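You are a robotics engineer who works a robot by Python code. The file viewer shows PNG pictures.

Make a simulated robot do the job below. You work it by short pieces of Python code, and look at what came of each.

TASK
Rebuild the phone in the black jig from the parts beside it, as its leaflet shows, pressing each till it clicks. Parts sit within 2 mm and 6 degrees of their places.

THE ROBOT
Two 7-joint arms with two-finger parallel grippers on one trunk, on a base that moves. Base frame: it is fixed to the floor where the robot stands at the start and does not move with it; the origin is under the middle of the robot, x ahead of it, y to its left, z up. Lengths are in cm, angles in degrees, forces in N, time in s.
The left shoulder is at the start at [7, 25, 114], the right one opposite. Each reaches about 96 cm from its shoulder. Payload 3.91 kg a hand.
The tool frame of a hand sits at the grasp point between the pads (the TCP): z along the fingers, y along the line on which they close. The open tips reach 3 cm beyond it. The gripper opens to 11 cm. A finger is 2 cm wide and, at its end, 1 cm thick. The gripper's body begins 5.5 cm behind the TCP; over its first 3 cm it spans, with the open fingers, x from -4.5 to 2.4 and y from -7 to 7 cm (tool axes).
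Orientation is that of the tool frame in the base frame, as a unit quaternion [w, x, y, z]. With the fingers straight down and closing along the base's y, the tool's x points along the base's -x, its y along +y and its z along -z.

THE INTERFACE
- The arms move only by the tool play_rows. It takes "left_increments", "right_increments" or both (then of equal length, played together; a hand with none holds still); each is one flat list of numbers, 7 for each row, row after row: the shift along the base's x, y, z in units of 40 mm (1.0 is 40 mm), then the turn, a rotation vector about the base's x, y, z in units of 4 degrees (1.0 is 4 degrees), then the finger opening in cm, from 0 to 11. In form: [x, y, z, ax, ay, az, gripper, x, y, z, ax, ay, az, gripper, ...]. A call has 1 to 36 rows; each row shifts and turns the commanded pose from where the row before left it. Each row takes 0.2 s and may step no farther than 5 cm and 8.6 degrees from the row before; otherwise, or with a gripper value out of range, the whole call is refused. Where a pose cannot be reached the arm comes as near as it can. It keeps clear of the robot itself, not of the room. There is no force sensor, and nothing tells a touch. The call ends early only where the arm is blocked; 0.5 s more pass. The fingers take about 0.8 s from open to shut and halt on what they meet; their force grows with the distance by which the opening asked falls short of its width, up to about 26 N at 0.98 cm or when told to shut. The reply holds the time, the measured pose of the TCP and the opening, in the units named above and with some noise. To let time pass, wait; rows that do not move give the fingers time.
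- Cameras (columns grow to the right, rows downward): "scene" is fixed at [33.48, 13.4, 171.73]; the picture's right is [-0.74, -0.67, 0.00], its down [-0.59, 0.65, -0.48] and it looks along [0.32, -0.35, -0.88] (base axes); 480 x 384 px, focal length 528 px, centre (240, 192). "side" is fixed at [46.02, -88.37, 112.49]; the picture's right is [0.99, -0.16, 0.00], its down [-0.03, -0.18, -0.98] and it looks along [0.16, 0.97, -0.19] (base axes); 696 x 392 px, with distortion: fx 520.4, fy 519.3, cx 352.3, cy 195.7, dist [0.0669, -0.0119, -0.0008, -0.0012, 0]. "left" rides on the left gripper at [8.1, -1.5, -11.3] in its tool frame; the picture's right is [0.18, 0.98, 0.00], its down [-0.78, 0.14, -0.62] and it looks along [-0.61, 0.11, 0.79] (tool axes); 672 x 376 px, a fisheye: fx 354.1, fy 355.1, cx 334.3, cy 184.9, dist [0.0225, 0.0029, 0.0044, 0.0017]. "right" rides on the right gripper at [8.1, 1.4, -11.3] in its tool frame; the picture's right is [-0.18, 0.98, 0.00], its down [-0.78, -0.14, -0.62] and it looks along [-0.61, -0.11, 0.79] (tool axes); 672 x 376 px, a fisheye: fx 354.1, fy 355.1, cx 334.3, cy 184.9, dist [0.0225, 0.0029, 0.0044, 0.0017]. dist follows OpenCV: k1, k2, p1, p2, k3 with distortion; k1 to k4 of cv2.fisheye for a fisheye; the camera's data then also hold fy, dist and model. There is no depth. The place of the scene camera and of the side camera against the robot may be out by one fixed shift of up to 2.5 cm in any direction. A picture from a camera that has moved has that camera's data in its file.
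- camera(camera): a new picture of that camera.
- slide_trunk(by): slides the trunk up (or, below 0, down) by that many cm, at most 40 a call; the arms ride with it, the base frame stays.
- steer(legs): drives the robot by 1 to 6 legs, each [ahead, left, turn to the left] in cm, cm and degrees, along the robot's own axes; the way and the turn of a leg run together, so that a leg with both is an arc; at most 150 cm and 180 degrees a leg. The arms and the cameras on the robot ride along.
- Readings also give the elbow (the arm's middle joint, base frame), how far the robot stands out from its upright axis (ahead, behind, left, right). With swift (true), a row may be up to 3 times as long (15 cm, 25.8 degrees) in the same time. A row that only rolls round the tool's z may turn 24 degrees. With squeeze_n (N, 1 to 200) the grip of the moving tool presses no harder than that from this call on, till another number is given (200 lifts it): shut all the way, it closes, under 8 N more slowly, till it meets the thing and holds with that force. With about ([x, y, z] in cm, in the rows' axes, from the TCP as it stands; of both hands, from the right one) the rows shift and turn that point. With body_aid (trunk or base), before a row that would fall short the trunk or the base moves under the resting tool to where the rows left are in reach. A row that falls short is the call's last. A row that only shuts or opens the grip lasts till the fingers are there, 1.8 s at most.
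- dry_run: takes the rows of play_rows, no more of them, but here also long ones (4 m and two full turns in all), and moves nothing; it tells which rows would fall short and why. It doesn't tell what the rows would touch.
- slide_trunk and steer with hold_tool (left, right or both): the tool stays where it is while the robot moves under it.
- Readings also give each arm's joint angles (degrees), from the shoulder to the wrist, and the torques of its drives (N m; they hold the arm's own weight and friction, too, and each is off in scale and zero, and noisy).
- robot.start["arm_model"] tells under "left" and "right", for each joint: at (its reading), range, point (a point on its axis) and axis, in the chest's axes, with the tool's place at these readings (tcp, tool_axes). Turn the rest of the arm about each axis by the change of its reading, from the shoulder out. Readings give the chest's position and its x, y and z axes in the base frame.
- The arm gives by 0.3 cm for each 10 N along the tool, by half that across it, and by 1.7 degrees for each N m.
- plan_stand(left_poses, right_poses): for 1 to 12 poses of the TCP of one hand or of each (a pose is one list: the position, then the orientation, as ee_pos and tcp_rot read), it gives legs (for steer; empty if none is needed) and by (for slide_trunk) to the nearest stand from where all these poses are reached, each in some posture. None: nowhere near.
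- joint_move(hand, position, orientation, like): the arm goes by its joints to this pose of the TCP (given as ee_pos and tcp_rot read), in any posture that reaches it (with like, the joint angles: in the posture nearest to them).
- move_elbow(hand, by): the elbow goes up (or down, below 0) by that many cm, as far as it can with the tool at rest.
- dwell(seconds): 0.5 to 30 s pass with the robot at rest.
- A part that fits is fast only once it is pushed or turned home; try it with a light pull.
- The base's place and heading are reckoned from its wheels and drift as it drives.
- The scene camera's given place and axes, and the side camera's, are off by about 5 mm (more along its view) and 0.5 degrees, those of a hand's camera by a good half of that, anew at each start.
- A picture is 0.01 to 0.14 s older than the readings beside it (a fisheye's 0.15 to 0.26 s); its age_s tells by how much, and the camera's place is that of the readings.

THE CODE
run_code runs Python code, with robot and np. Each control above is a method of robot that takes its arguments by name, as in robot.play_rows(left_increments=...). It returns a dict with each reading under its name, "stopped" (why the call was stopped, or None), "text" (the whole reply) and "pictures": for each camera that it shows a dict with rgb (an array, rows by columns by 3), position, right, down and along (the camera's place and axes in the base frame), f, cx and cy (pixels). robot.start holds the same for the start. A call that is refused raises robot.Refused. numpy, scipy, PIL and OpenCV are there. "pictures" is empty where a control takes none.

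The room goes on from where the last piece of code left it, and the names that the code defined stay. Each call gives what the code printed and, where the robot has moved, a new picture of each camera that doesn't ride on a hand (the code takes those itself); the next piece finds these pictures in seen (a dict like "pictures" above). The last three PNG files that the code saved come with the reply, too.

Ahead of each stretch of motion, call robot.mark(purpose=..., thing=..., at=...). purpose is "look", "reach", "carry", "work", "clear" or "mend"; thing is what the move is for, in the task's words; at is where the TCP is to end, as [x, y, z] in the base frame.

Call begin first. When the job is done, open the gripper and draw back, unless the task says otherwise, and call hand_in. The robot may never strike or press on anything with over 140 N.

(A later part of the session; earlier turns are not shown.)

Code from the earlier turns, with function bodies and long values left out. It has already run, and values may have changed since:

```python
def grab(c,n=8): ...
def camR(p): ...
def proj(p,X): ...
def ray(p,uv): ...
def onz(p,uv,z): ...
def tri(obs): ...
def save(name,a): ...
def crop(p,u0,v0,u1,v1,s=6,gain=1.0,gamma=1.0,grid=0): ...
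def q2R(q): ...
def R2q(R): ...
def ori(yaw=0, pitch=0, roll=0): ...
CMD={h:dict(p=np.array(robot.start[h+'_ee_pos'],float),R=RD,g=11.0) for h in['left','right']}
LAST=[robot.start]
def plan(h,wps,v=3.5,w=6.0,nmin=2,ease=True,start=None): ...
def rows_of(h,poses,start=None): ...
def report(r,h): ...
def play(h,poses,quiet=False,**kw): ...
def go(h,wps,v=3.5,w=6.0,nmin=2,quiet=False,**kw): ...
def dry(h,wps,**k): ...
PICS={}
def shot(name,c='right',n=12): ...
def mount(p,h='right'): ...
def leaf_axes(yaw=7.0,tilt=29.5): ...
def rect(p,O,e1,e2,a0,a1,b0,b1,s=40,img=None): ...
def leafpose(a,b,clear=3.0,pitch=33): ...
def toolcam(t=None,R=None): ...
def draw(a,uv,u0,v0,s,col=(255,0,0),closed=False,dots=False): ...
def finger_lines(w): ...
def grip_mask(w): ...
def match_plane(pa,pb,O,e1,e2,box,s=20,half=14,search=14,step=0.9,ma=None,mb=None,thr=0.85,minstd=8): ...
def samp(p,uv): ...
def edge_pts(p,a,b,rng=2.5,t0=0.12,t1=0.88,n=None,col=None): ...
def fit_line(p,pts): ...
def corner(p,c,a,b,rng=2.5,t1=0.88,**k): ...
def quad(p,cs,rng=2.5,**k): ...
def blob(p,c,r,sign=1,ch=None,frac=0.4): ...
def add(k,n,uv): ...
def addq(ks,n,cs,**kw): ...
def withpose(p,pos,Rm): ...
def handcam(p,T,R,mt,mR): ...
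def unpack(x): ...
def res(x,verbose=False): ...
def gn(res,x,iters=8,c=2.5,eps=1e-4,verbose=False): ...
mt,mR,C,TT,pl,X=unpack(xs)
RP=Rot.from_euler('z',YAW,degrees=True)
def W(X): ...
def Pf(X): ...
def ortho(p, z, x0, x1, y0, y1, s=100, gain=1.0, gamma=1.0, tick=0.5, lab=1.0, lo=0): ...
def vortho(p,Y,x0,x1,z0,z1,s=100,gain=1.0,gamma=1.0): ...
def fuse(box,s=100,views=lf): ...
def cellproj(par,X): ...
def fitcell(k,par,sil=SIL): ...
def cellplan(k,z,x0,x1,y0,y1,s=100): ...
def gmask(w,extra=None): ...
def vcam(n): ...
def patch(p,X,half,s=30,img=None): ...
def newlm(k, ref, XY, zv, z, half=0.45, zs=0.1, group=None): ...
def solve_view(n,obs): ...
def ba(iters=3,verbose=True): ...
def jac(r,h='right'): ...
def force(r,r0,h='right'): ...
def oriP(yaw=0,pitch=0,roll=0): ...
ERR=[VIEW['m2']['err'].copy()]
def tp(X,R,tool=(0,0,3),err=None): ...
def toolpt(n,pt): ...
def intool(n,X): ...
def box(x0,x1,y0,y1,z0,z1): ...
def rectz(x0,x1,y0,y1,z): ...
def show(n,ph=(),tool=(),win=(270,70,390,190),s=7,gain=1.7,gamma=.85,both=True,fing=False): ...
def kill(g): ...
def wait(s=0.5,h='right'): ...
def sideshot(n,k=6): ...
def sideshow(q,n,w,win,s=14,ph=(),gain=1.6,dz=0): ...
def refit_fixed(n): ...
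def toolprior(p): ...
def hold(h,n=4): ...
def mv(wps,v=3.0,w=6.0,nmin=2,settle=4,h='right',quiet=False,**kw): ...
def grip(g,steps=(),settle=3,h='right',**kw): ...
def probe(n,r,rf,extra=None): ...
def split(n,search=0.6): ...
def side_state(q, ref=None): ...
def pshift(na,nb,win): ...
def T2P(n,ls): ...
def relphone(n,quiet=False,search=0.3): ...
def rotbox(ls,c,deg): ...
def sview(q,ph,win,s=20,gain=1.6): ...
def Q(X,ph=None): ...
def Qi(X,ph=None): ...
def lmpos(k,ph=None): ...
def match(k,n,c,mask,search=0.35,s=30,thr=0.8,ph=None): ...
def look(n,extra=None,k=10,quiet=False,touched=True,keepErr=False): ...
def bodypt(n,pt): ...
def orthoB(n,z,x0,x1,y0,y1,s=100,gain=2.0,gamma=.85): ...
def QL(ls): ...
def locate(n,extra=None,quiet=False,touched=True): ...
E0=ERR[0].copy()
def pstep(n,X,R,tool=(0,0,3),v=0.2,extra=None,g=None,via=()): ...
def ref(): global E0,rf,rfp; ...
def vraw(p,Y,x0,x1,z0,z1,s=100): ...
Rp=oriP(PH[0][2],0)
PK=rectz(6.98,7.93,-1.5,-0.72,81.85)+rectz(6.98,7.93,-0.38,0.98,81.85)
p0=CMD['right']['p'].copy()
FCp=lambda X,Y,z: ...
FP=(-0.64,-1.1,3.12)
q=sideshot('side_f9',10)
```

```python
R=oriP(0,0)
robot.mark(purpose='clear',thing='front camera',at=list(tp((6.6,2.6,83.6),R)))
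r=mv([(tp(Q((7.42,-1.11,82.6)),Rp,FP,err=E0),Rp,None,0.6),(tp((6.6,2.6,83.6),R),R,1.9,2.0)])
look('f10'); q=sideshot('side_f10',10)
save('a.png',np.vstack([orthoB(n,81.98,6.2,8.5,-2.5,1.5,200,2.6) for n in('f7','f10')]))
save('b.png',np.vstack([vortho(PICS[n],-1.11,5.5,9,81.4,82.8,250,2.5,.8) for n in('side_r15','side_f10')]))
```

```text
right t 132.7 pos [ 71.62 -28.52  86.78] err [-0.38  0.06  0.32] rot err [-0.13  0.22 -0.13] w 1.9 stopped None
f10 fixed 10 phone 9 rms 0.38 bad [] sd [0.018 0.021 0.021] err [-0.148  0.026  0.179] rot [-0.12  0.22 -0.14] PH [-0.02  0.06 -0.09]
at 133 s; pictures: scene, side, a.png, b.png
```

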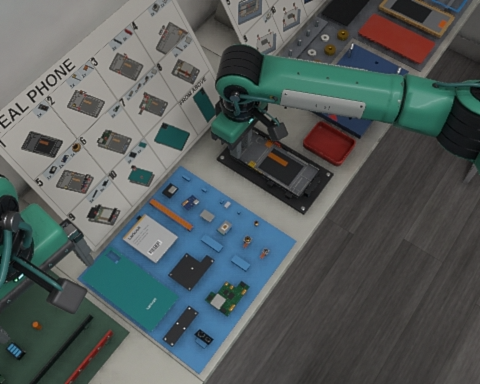

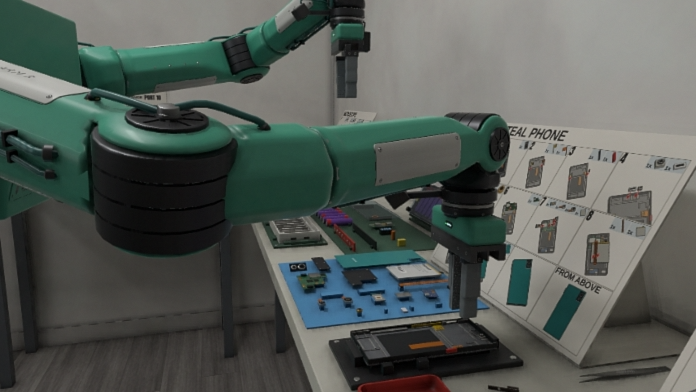

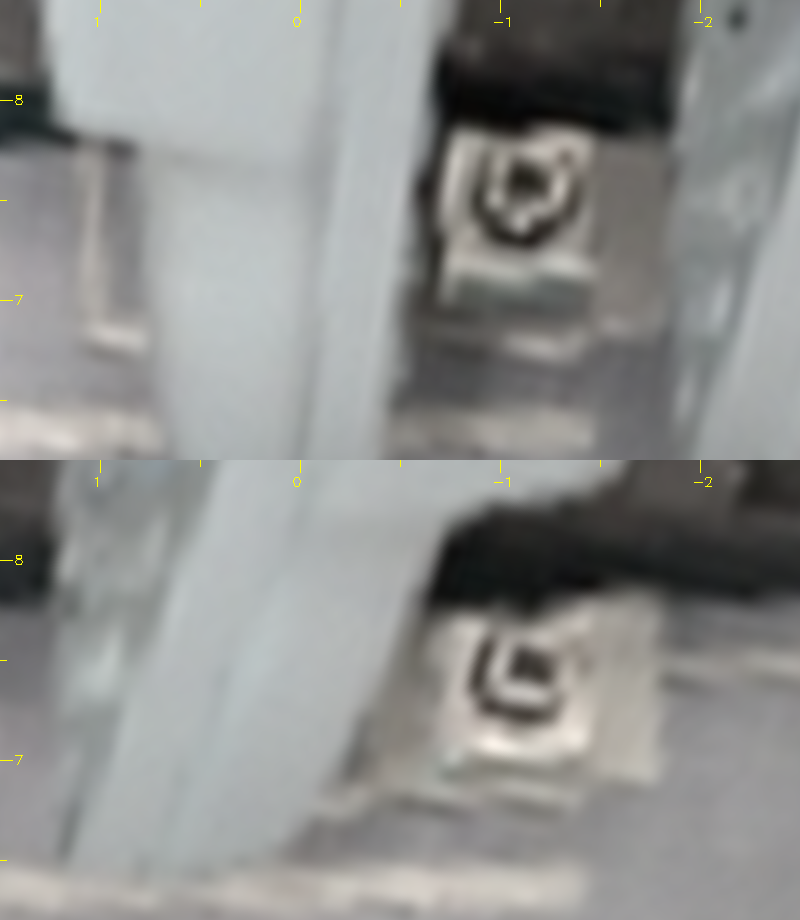

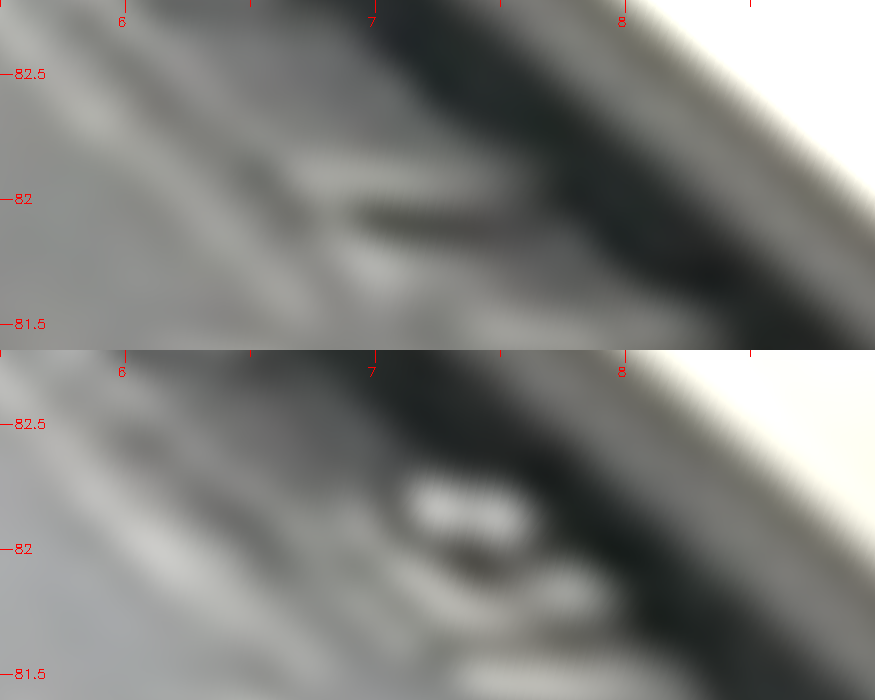

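```python
robot.mark(purpose='reach',thing='earpiece',at=list(tp((3.3,12.4,80.2),R)))
r=mv([(tp((4.0,10.5,83.2),R),R,2.0),(tp((3.35,12.4,81.5),R),R,2.0,1.5)],v=3.0)
look('e1'); q=sideshot('side_e1')
EB=box(2.15,2.87,11.75,13.08,80.0,80.33)
save('a.png',show('e1',EB,win=(280,60,380,160),s=7,gain=1.3,fing=True))
save('b.png',np.hstack([ortho(vcam(n),80.33,1.3,4.5,11,14,150,1.2,.9) for n in('e1','m1','f1')]))
Rr=oriP(0,80); TL=(1.2,0,3.0)
dry('right',[(tp((2,12.4,83),oriP(0,10),TL),oriP(0,10)),(tp((-5,12.3,83),oriP(0,45),TL),oriP(0,45)),(tp((-8.3,12.2,82),Rr,TL),Rr),(tp((-8.3,12.2,80.1),Rr,TL),Rr)],v=4,w=8)
```

```text
right t 135.0 pos [ 67.52 -19.11  84.69] err [-0.18  0.06  0.37] rot err [-0.13  0.22 -0.13] w 1.9 stopped None
e1 fixed 11 phone 13 rms 0.23 bad [] sd [0.014 0.013 0.016] err [-0.143  0.1    0.235] rot [-0.12  0.2  -0.14] PH [0.   0.01 0.09]
14 right hand would fall short: row 10, 11, 12, 13, 14 (row 10: joint 5 at its end (1 is at the shoulder); short by 1.0 cm and 7.0 degrees; another posture of the arm reaches the last pose; with body_aid the robot looks for a place from which the rows are in reach)
at 135 s; pictures: scene, side, a.png, b.png
```

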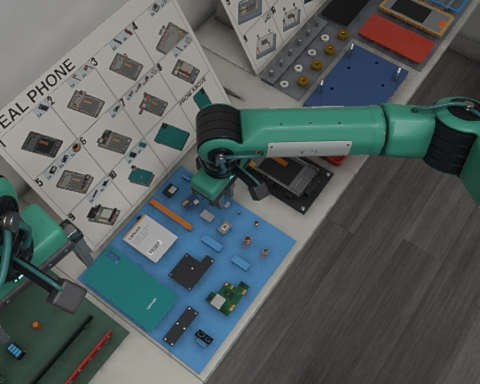

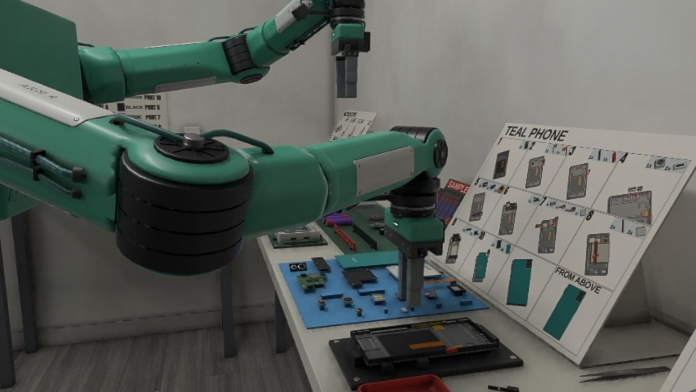

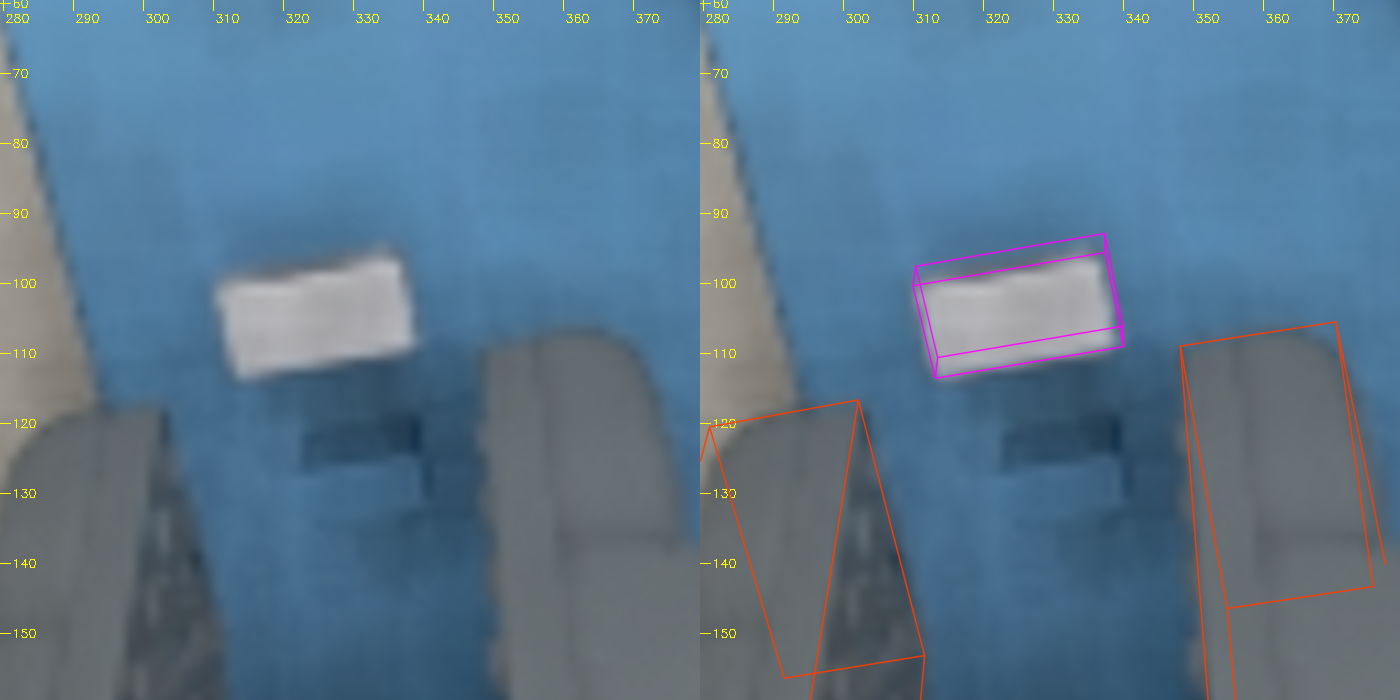

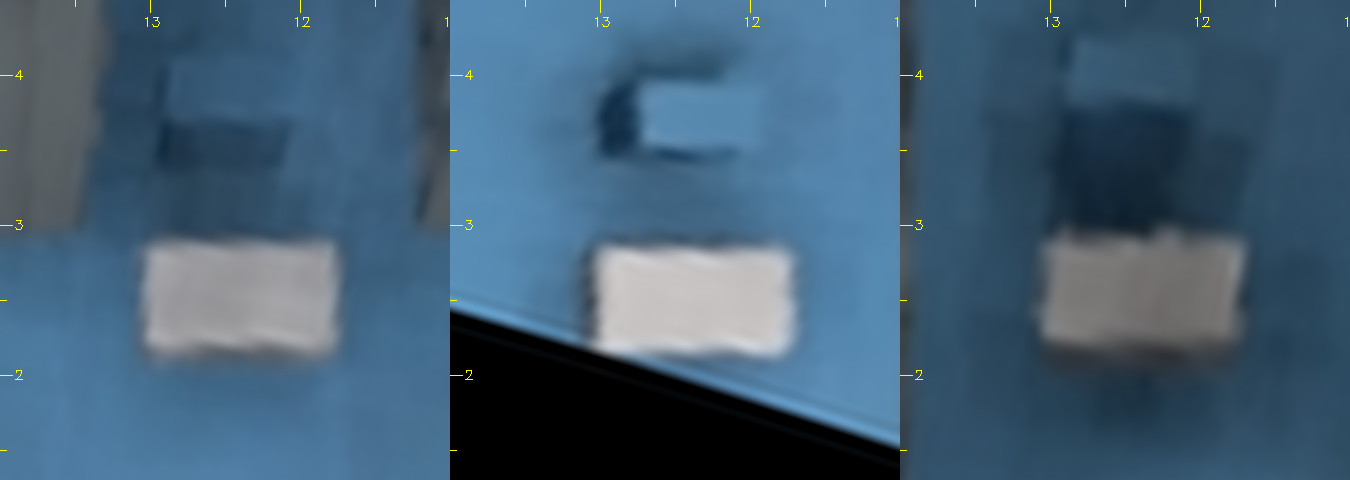

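```python
am=robot.start['arm_model']['right']
print([k for k in LAST[0].keys()])
print(LAST[0]['right_joint angles'] if 'right_joint angles' in LAST[0] else None)
print(am if not isinstance(am,dict) else {k:(v if k!='joints' else [(j['at'],j['range']) for j in v]) for k,v in am.items()})
for yaw in(0,15,30,45,-20):
  for pit in(80,):
    Rr=oriP(yaw,pit)
    print(yaw,pit,end=' ')
    dry('right',[(tp((2,12.4,83),oriP(0,10),TL),oriP(0,10)),(tp((-5,12.3,83),oriP(yaw*.6,45),TL),oriP(yaw*.6,45)),(tp((-8.3,12.2,82),Rr,TL),Rr),(tp((-8.3,12.2,80.1),Rr,TL),Rr)],v=4,w=8)
```

```text
['stopped', 'text', 'time', 'left_ee_pos', 'left_tcp_rot', 'left_width', 'left_joint angles', 'left_joint torques', 'left_elbow', 'right_ee_pos', 'right_tcp_rot', 'right_width', 'right_joint angles', 'right_joint torques', 'right_elbow', "right joints allow a turn about the tool's z of", 'trunk travel left (down, up)', 'robot x, y, heading', 'stands out', 'chest position', 'chest axes', 'pictures']
[69.8, 31.7, -72.6, 81.1, -108.0, 93.5, -139.8]
{'at': [69.08, 63.82, -47.01, 120.96, -85.59, 115.13, -125.35], 'range': [[-66.0, 170.0], [-23.0, 147.0], [-147.0, 147.0], [2.0, 144.0], [-164.0, 164.0], [-115.0, 115.0], [-172.0, 172.0]], 'point': [[6.56, -17.35, 0.07], [6.56, -24.91, 0.08], [11.51, -35.68, -1.78], [24.78, -60.16, -5.32], [32.53, -52.62, -0.11], [45.64, -34.03, 10.65], [45.68, -34.04, 5.15]], 'axis': [[0.0, -1.0, 0.0008], [-0.3535, -0.0008, -0.9354], [0.4127, -0.8975, -0.1552], [-0.3138, -0.3001, 0.9008], [0.5209, 0.7388, 0.4276], [-0.8156, 0.5786, -0.006], [0.0068, -0.0008, -1.0]], 'slides': [False, False, False, False, False, False, False], 'tcp': [45.77, -34.05, -8.35], 'tool_axes': [[-1.0, 0.0001, -0.0068], [0.0001, 1.0, -0.0008], [0.0068, -0.0008, -1.0]]}
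0 80 14 right hand would fall short: row 10, 11, 12, 13, 14 (row 10: joint 5 at its end (1 is at the shoulder); short by 1.0 cm and 7.0 degrees; another posture of the arm reaches the last pose; with body_aid the robot looks for a place from which the rows are in reach)
15 80 14 every row is in reach
30 80 14 every row is in reach
45 80 15 every row is in reach
-20 80 14 right hand would fall short: row 11, 12, 13 (row 11: joint 3, 5 at its end (1 is at the shoulder); short by 1.0 cm and 6.0 degrees; another posture of the arm reaches the last pose; with body_aid the robot looks for a place from which the rows are in reach)
at 135 s; pictures: scene, side
```

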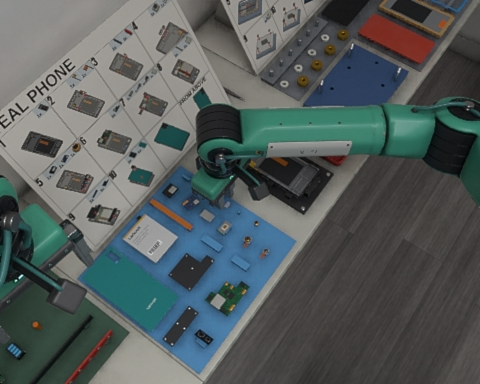

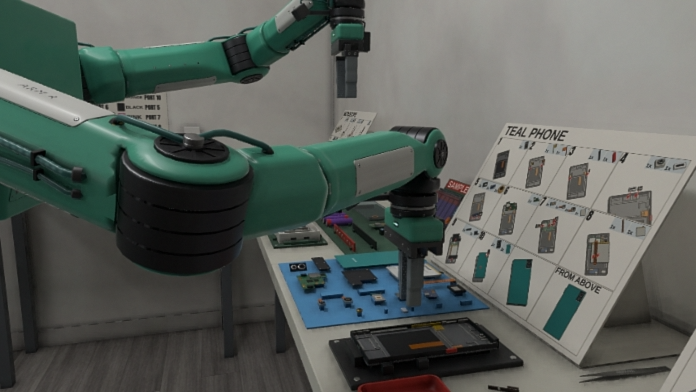

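```python
for uv in[(300,240),(292,252),(260,297),(225,347),(208,372)]: print(Pf(onz(C['scene0'],np.array(uv,float),79.8)).round(1),end=' ')
print()
r=mv([(tp((3.33,12.42,80.2),R),R,1.75)],v=0.5)
look('e2'); print('tip',toolpt('e2',(0,0,3)).round(3),'part in tool',intool('e2',(2.51,12.385,80.18)).round(2))
EB=box(2.15,2.87,11.74,13.03,80.03,80.35)
save('a.png',show('e2',EB,win=(290,80,370,160),s=9,gain=1.5,fing=True))
save('b.png',ortho(C['scene0'],79.8,-20,0,0,25,35,1.2,.9,1,5))
```

```text
[-12.7  10.1  79.8] [-12.9  13.   79.8] [-13.   23.4  79.8] [-13.2  33.9  79.8] [-13.4  38.8  79.8] 
right t 136.9 pos [ 67.47 -19.2   83.2 ] err [-0.21  0.03  0.24] rot err [ 0.1   0.35 -0.13] w 1.95 stopped None
e2 fixed 10 phone 9 rms 0.26 bad [] sd [0.014 0.014 0.016] err [-0.056  0.119  0.222] rot [ 0.07  0.27 -0.08] PH [0.01 0.   0.23]
tip [ 3.404 12.444 80.187] part in tool [ 0.89 -0.06  3.01]
at 137 s; pictures: scene, side, a.png, b.png
```

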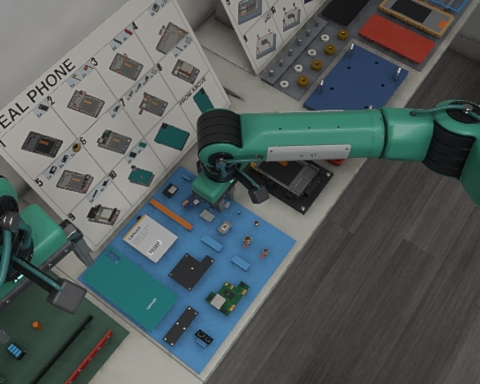

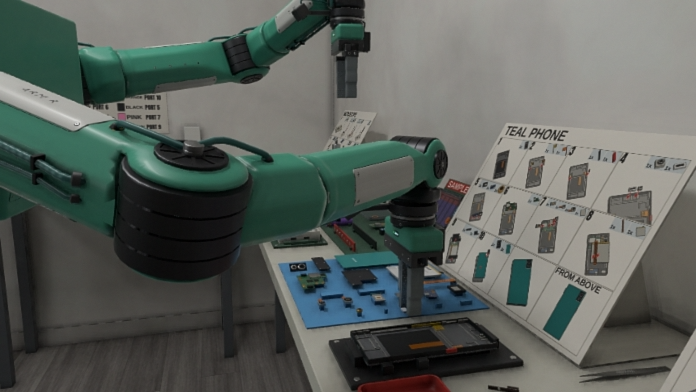

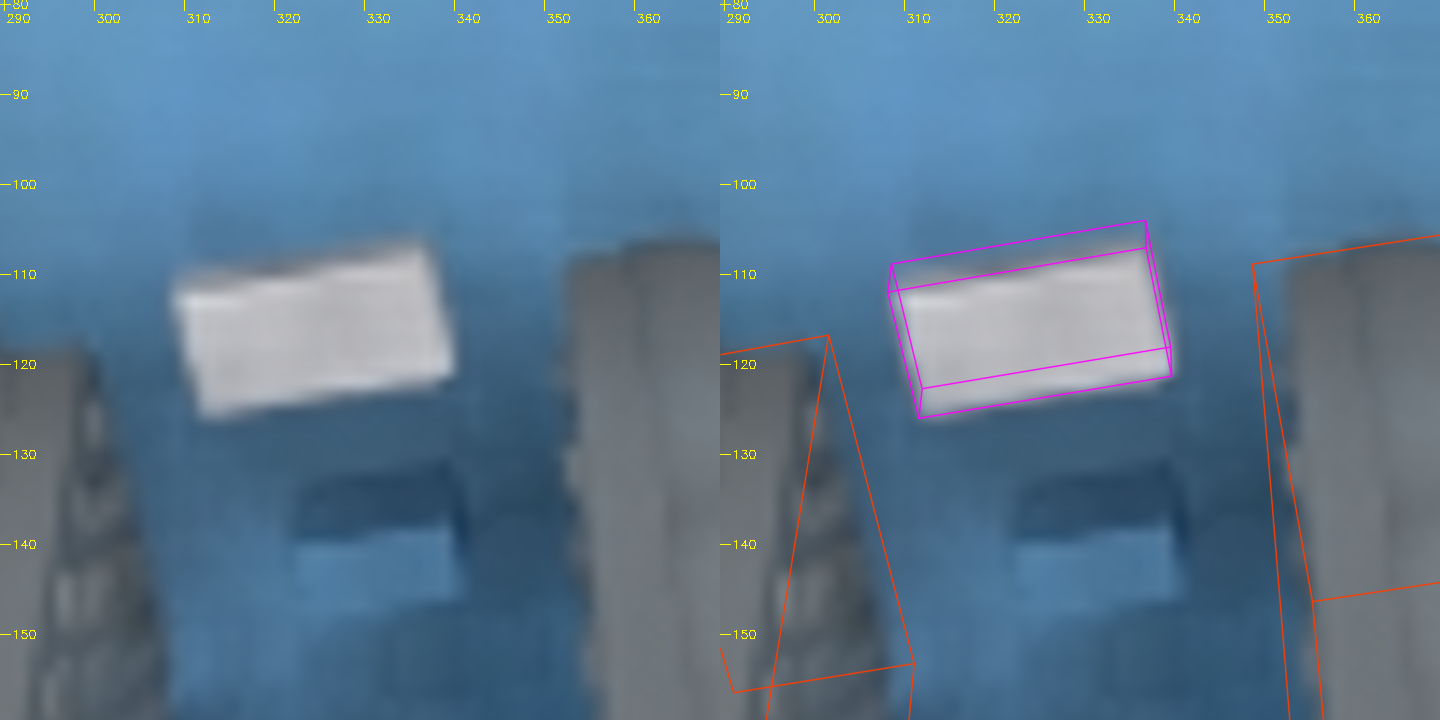

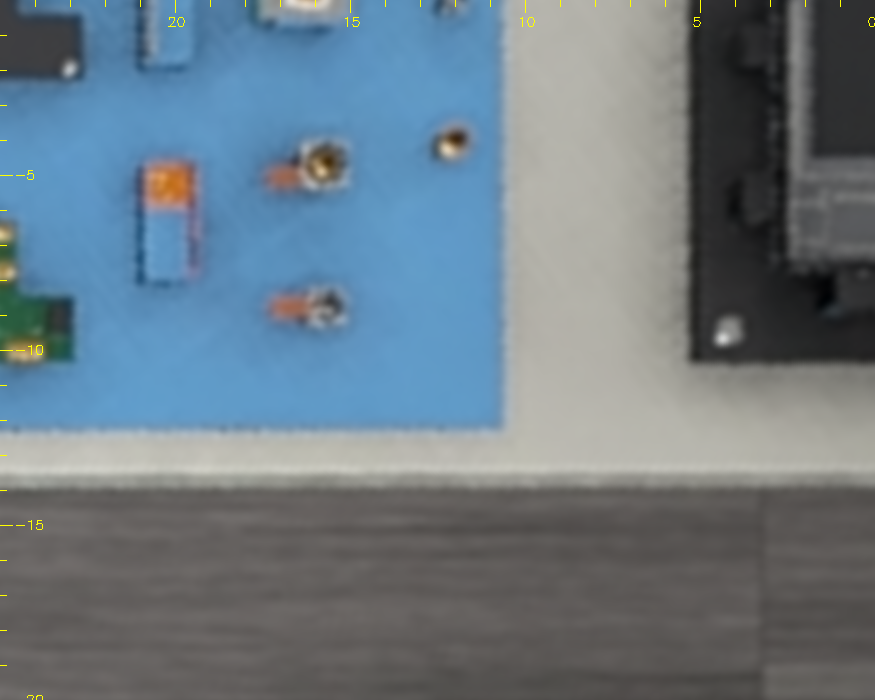

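```python
r=grip(0,settle=3,squeeze_n=6)
kill('earpiece')
look('e3',quiet=True)
ET=box(0.53,1.25,-.65,.65,2.85,3.17)
a=show('e3',(),ET,win=(290,85,370,145),s=9,gain=1.5,fing=True)
robot.mark(purpose='work',thing='earpiece (turn it slot up)',at=list(tp((-8.3,12.3,80.1),oriP(15,82),(1.25,0,3.05))))
r=mv([(tp((3.2,12.42,81.8),R),R)],v=0.8)
look('e4',quiet=True)
save('a.png',np.vstack([a,show('e4',(),ET,win=(290,85,370,145),s=9,gain=1.5,fing=True)]))
```

```text
right t 138.5 pos [ 67.48 -19.2   83.2 ] err [-0.2   0.03  0.24] rot err [ 0.11  0.12 -0.13] w 1.24 stopped None
right t 140.4 pos [ 67.31 -19.35  84.92] err [-0.19 -0.12  0.35] rot err [ 0.11  0.01 -0.13] w 1.24 stopped None
at 140 s; pictures: scene, side, a.png
```

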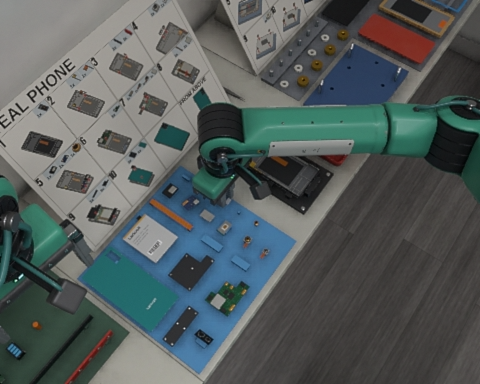

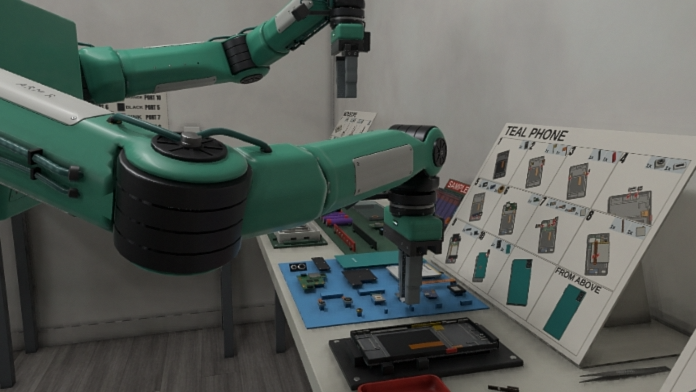

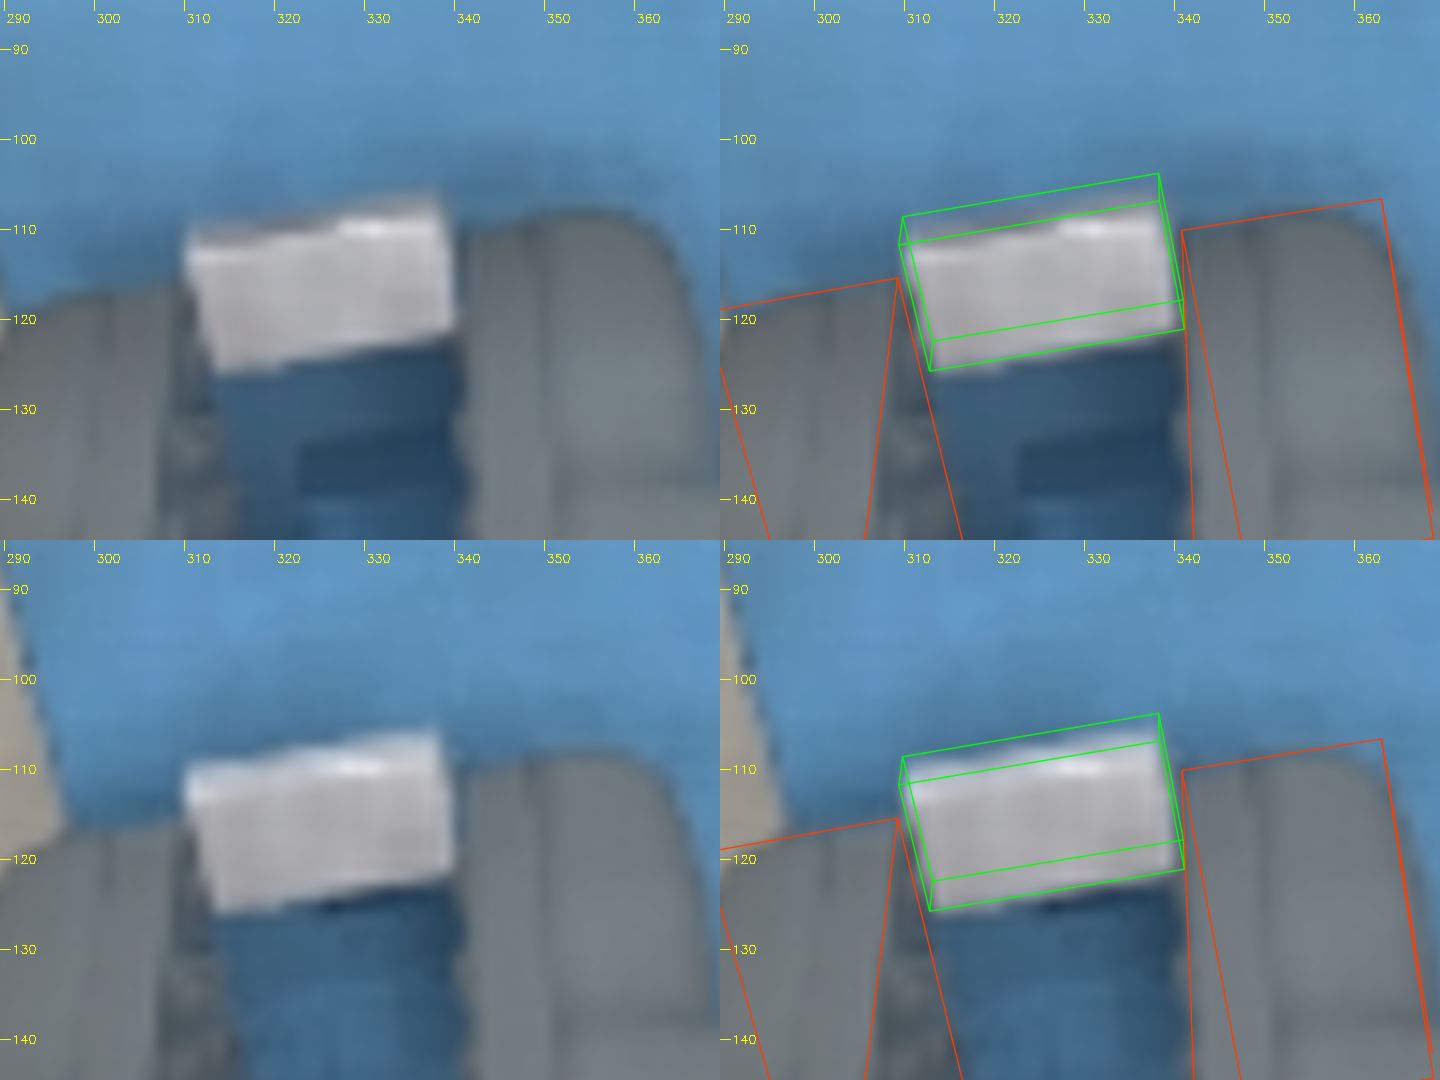

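```python
TL=(1.21,0,2.85)  # lowest edge of the part when the hand is tilted
Rr=oriP(16,84)
wps=[(tp((0.5,12.4,82.6),oriP(2,14),TL),oriP(2,14)),(tp((-5.5,12.4,82.6),oriP(9,48),TL),oriP(9,48)),(tp((-8.5,12.5,81.1),Rr,TL),Rr)]
dry('right',wps+[(tp((-8.5,12.5,80.0),Rr,TL),Rr)],v=3,w=6)
ps=plan('right',wps,3,6)
print(np.array([Pf(p+Rq.apply([8.1,1.4,-11.3])) for p,Rq,g in ps]).round(1).tolist())
print(np.array([Pf(p+Rq.apply(TL)) for p,Rq,g in ps]).round(1).tolist())
```

```text
18 every row is in reach
[[-5.5, 13.7, 95.7], [-6.9, 13.6, 95.3], [-8.3, 13.5, 94.9], [-9.6, 13.4, 94.4], [-11.7, 13.1, 93.3], [-13.7, 12.7, 92.1], [-15.7, 12.4, 90.8], [-17.4, 12.1, 89.5], [-19.1, 11.7, 88.1], [-20.6, 11.4, 86.7], [-21.2, 11.1, 85.2], [-21.8, 10.8, 83.6], [-22.2, 10.6, 82.1], [-22.6, 10.3, 80.5], [-22.8, 10.1, 79.0], [-23.0, 10.0, 77.6], [-23.0, 9.8, 76.1], [-23.0, 9.7, 75.5]]
[[1.9, 12.3, 81.8], [1.4, 12.4, 82.0], [1.0, 12.4, 82.2], [0.6, 12.4, 82.4], [-0.4, 12.4, 82.3], [-1.4, 12.4, 82.2], [-2.4, 12.4, 82.2], [-3.4, 12.4, 82.2], [-4.4, 12.4, 82.3], [-5.4, 12.4, 82.4], [-5.8, 12.4, 82.1], [-6.1, 12.4, 81.9], [-6.5, 12.4, 81.6], [-6.9, 12.4, 81.4], [-7.3, 12.4, 81.3], [-7.8, 12.5, 81.1], [-8.2, 12.5, 80.9], [-8.4, 12.5, 80.9]]
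at 140 s; pictures: scene, side
```

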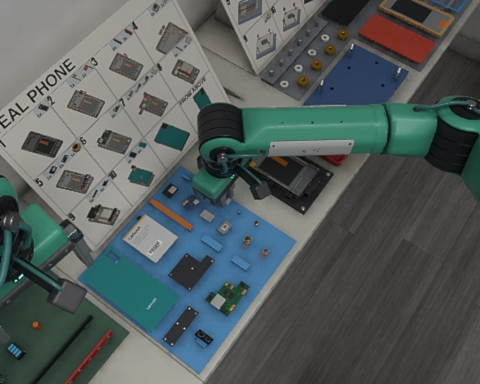

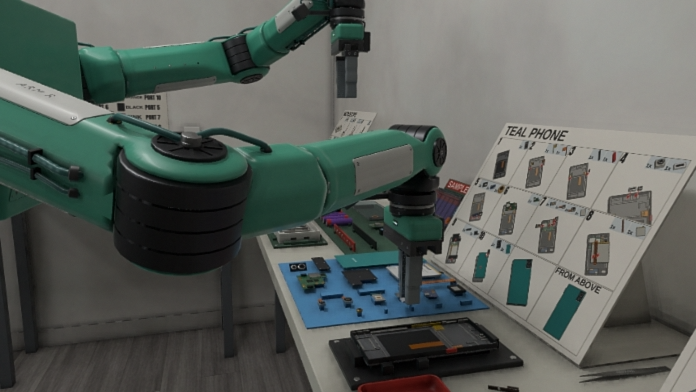

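```python
r=mv(wps,v=3,w=6)
print(r['right_joint angles'],r['right_elbow'],r['chest position'])
q=sideshot('side_e5',10); shot('e5')
p=np.array(r['right_ee_pos']);Rq=q2R(r['right_tcp_rot']); print('read TL',Pf(p+Rq.apply(TL)).round(2))
uv=proj(q,p+Rq.apply(TL)); u,v=int(uv[0]),int(uv[1])
a=crop(q,u-45,v-30,u+25,v+25,12,1.6,.85,grid=10); b=a.copy()
ET=box(0.52,1.21,-.65,.65,2.85,3.15)
for l in finger_lines(1.44): draw(b,proj(q,p+Rq.apply(l)),u-45,v-30,12,(255,60,0))
for l in ET: draw(b,proj(q,p+Rq.apply(l)),u-45,v-30,12,(0,255,0))
save('a.png',np.hstack([a,b])); save('b.png',crop(PICS['e5'],0,0,672,376,2,1.2,.9,grid=50))
```

```text
right t 145.4 pos [ 53.13 -21.42  82.79] err [-0.21 -0.04  0.43] rot err [-0.    0.03 -0.33] w 1.24 stopped None
[-11.5, 27.2, -12.6, 122.2, -164.6, 18.5, -171.9] [1.58, -42.64, 78.5] [0.3, -0.01, 113.96]
read TL [-8.62 12.44 81.29]
at 145 s; pictures: scene, side, a.png, b.png
```

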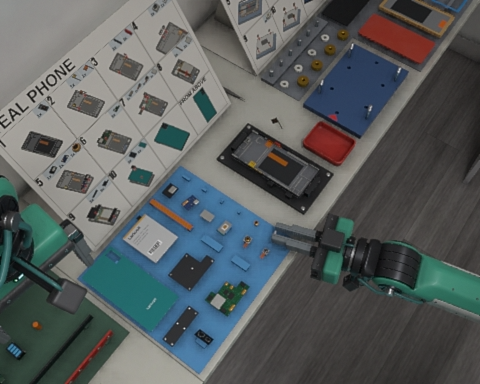

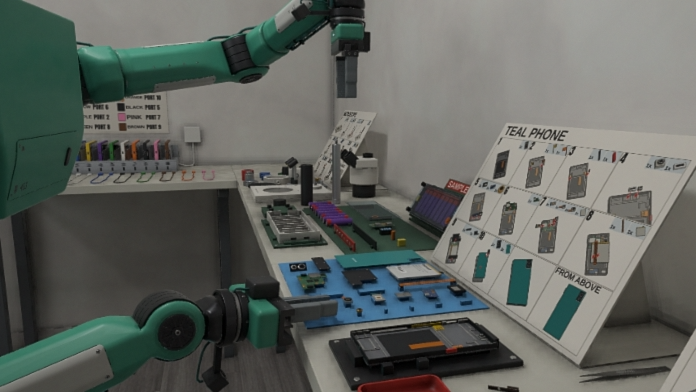

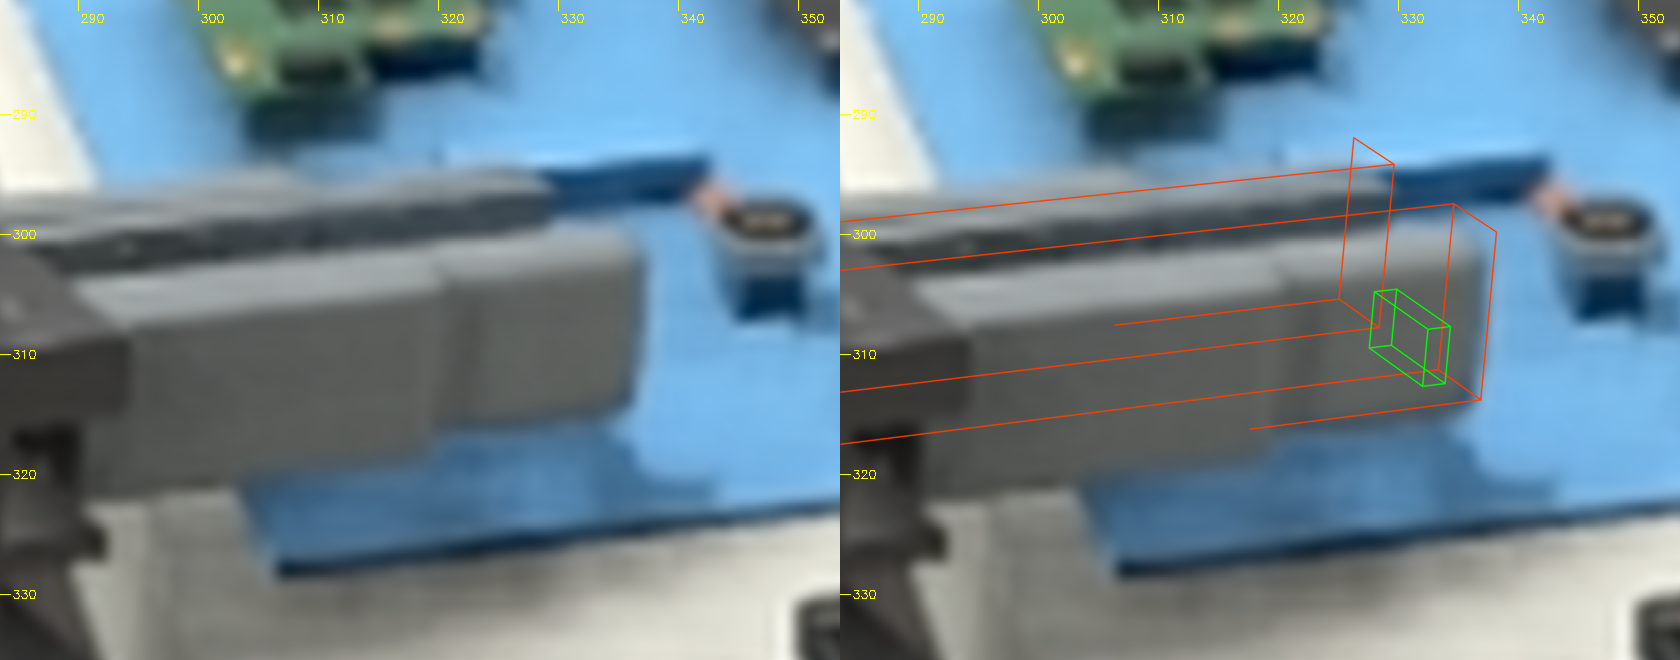

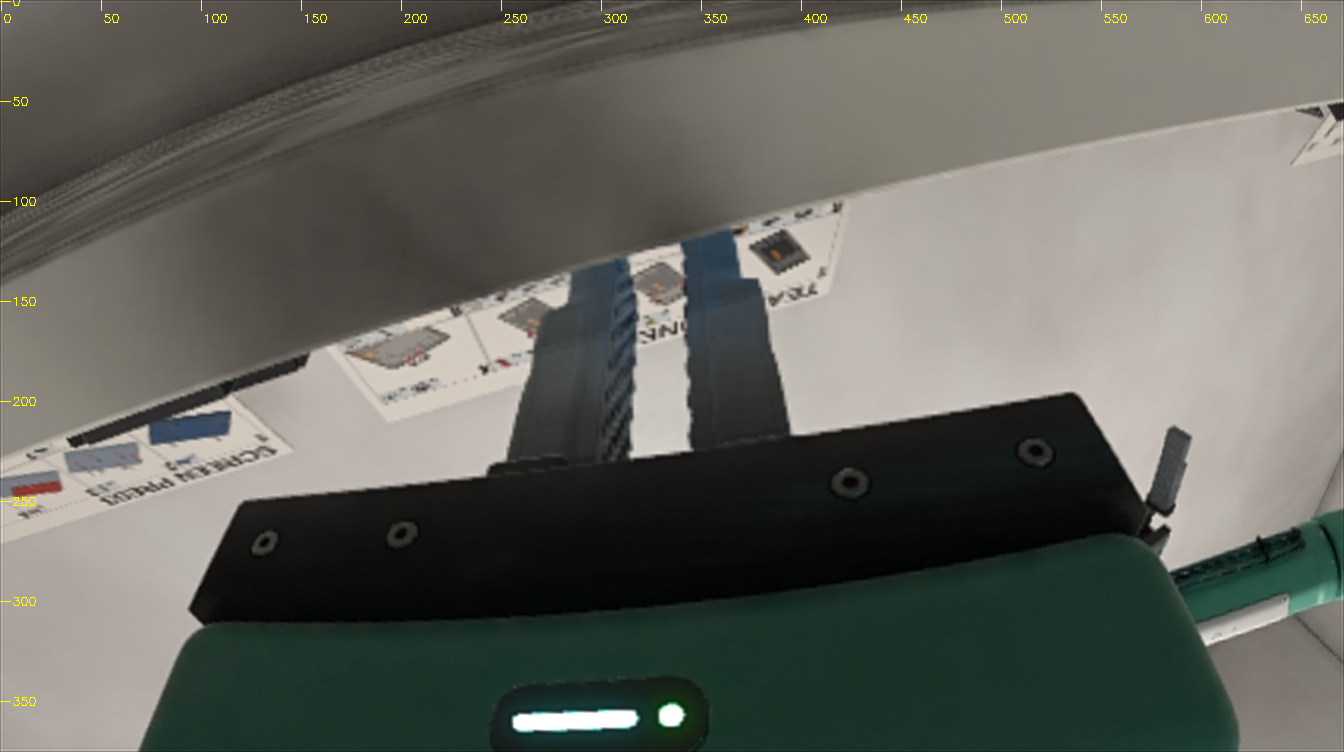

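```python
rf=LAST[0]
r=mv([(CMD['right']['p']+[0,0,-1.0],Rr)],v=0.4)
print(r['right_joint angles'],RP.inv().apply(force(r,rf)).round(1))
q=sideshot('side_e6',10)
p=np.array(r['right_ee_pos']);Rq=q2R(r['right_tcp_rot']); print('read TL',Pf(p+Rq.apply(TL)).round(2))
a=crop(q,u-45,v-25,u+25,v+25,12,1.6,.85,grid=10); b=a.copy()
pc=W(Pf(CMD['right']['p']))+ERR[0]
for l in finger_lines(1.44): draw(b,proj(q,pc+Rr.apply(l)),u-45,v-25,12,(255,60,0))
for l in ET: draw(b,proj(q,pc+Rr.apply(l)),u-45,v-25,12,(0,255,0))
save('a.png',np.hstack([a,b]))
```

```text
right t 147.3 pos [ 53.22 -21.39  81.82] err [-0.12 -0.01  0.46] rot err [-0.03 -0.22 -0.23] w 1.24 stopped None
[-11.8, 27.0, -12.9, 120.9, -164.8, 16.8, -172.1] [ 1.3 -0.6  2.7]
read TL [-8.53 12.47 80.33]
at 147 s; pictures: scene, side, a.png
```

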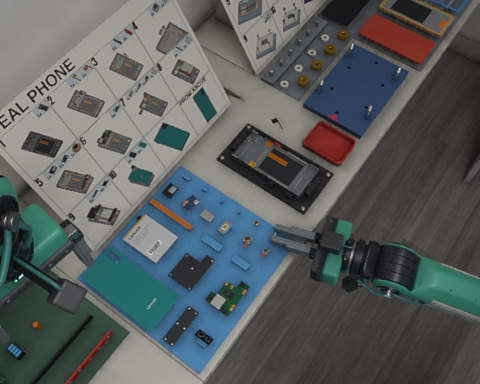

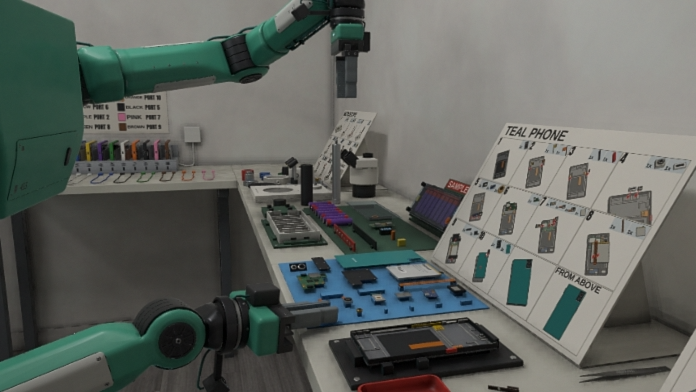

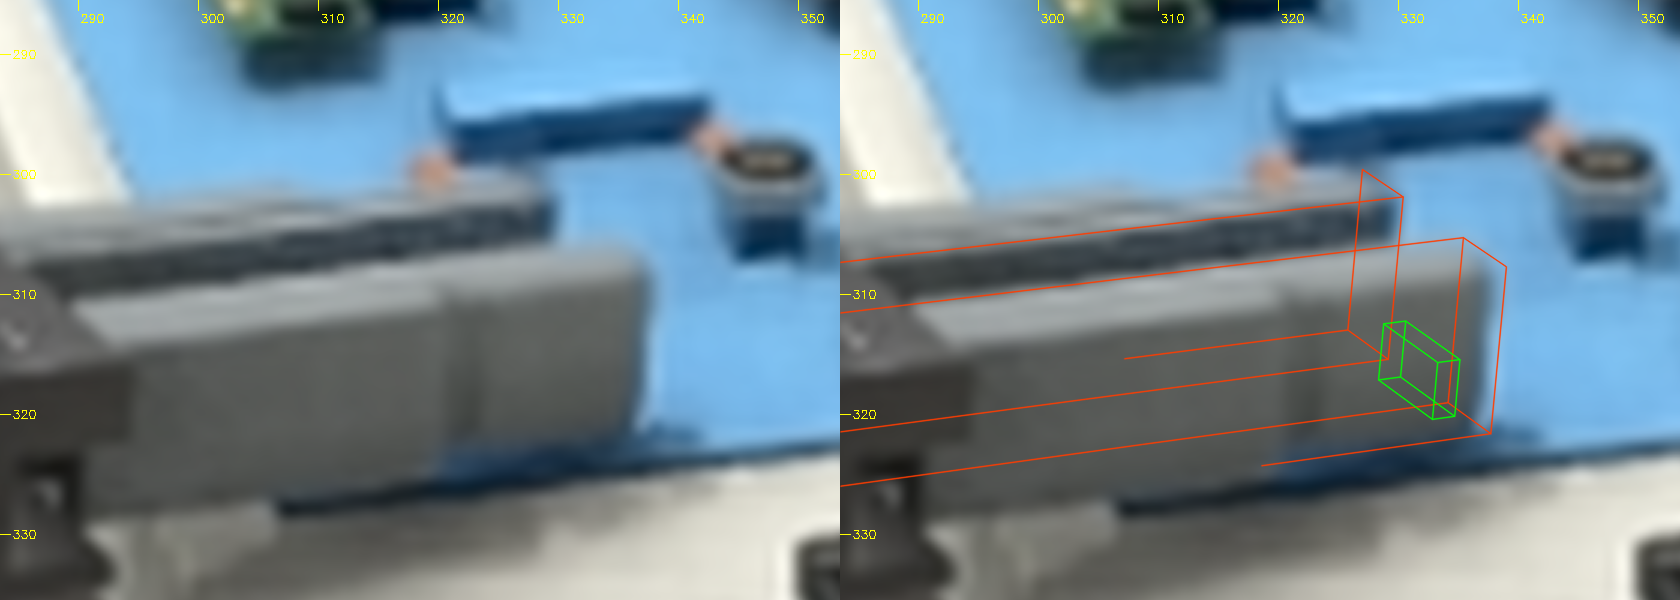

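```python
p0=CMD['right']['p'].copy(); Rv=oriP(16,0)
fw=np.array([np.cos(np.radians(16)),np.sin(np.radians(16)),0]); Xe=np.array([-8.5,12.5,80.0])
TC_=(1,0,3)
wps=[(p0+[0,0,1.3],Rr,2.2,0.7),(tp(Xe+fw*0.5+[0,0,2.2],oriP(16,50),TC_),oriP(16,50),1.5),(tp(Xe+fw*0.9+[0,0,1.6],Rv,TC_),Rv,0.3)]
dry('right',wps,v=3,w=7)
ps=[(p0,Rr,2.2)]*3+plan('right',wps,3,7,start=dict(p=p0,R=Rr,g=2.2))
r=play('right',ps+[ps[-1]]*4)
print(r['right_joint angles'])
look('e7'); q=sideshot('side_e7',10)
save('a.png',crop(PICS['e7'],270,50,390,150,9,1.3,.9,grid=10)); save('b.png',crop(PICS['e7'],0,0,672,376,2,1.2,.9,grid=50))
save('c.png',crop(q,u-25,v-15,u+25,v+20,20,1.6,.85,grid=10))
```

```text
17 every row is in reach
right t 152.5 pos [ 57.41 -19.63  84.86] err [-0.19  0.01  0.51] rot err [-0.02  0.11 -0.05] w 0.17 stopped None
[55.4, 37.6, -58.4, 102.8, -115.1, 103.3, -147.5]
e7 fixed 5 phone 10 rms 0.36 bad [] sd [0.014 0.022 0.017] err [-0.125  0.032  0.257] rot [ 0.07 -0.02 -0.12] PH [-0.03  0.01  0.05]
at 153 s; pictures: scene, side, a.png, b.png, c.png
```

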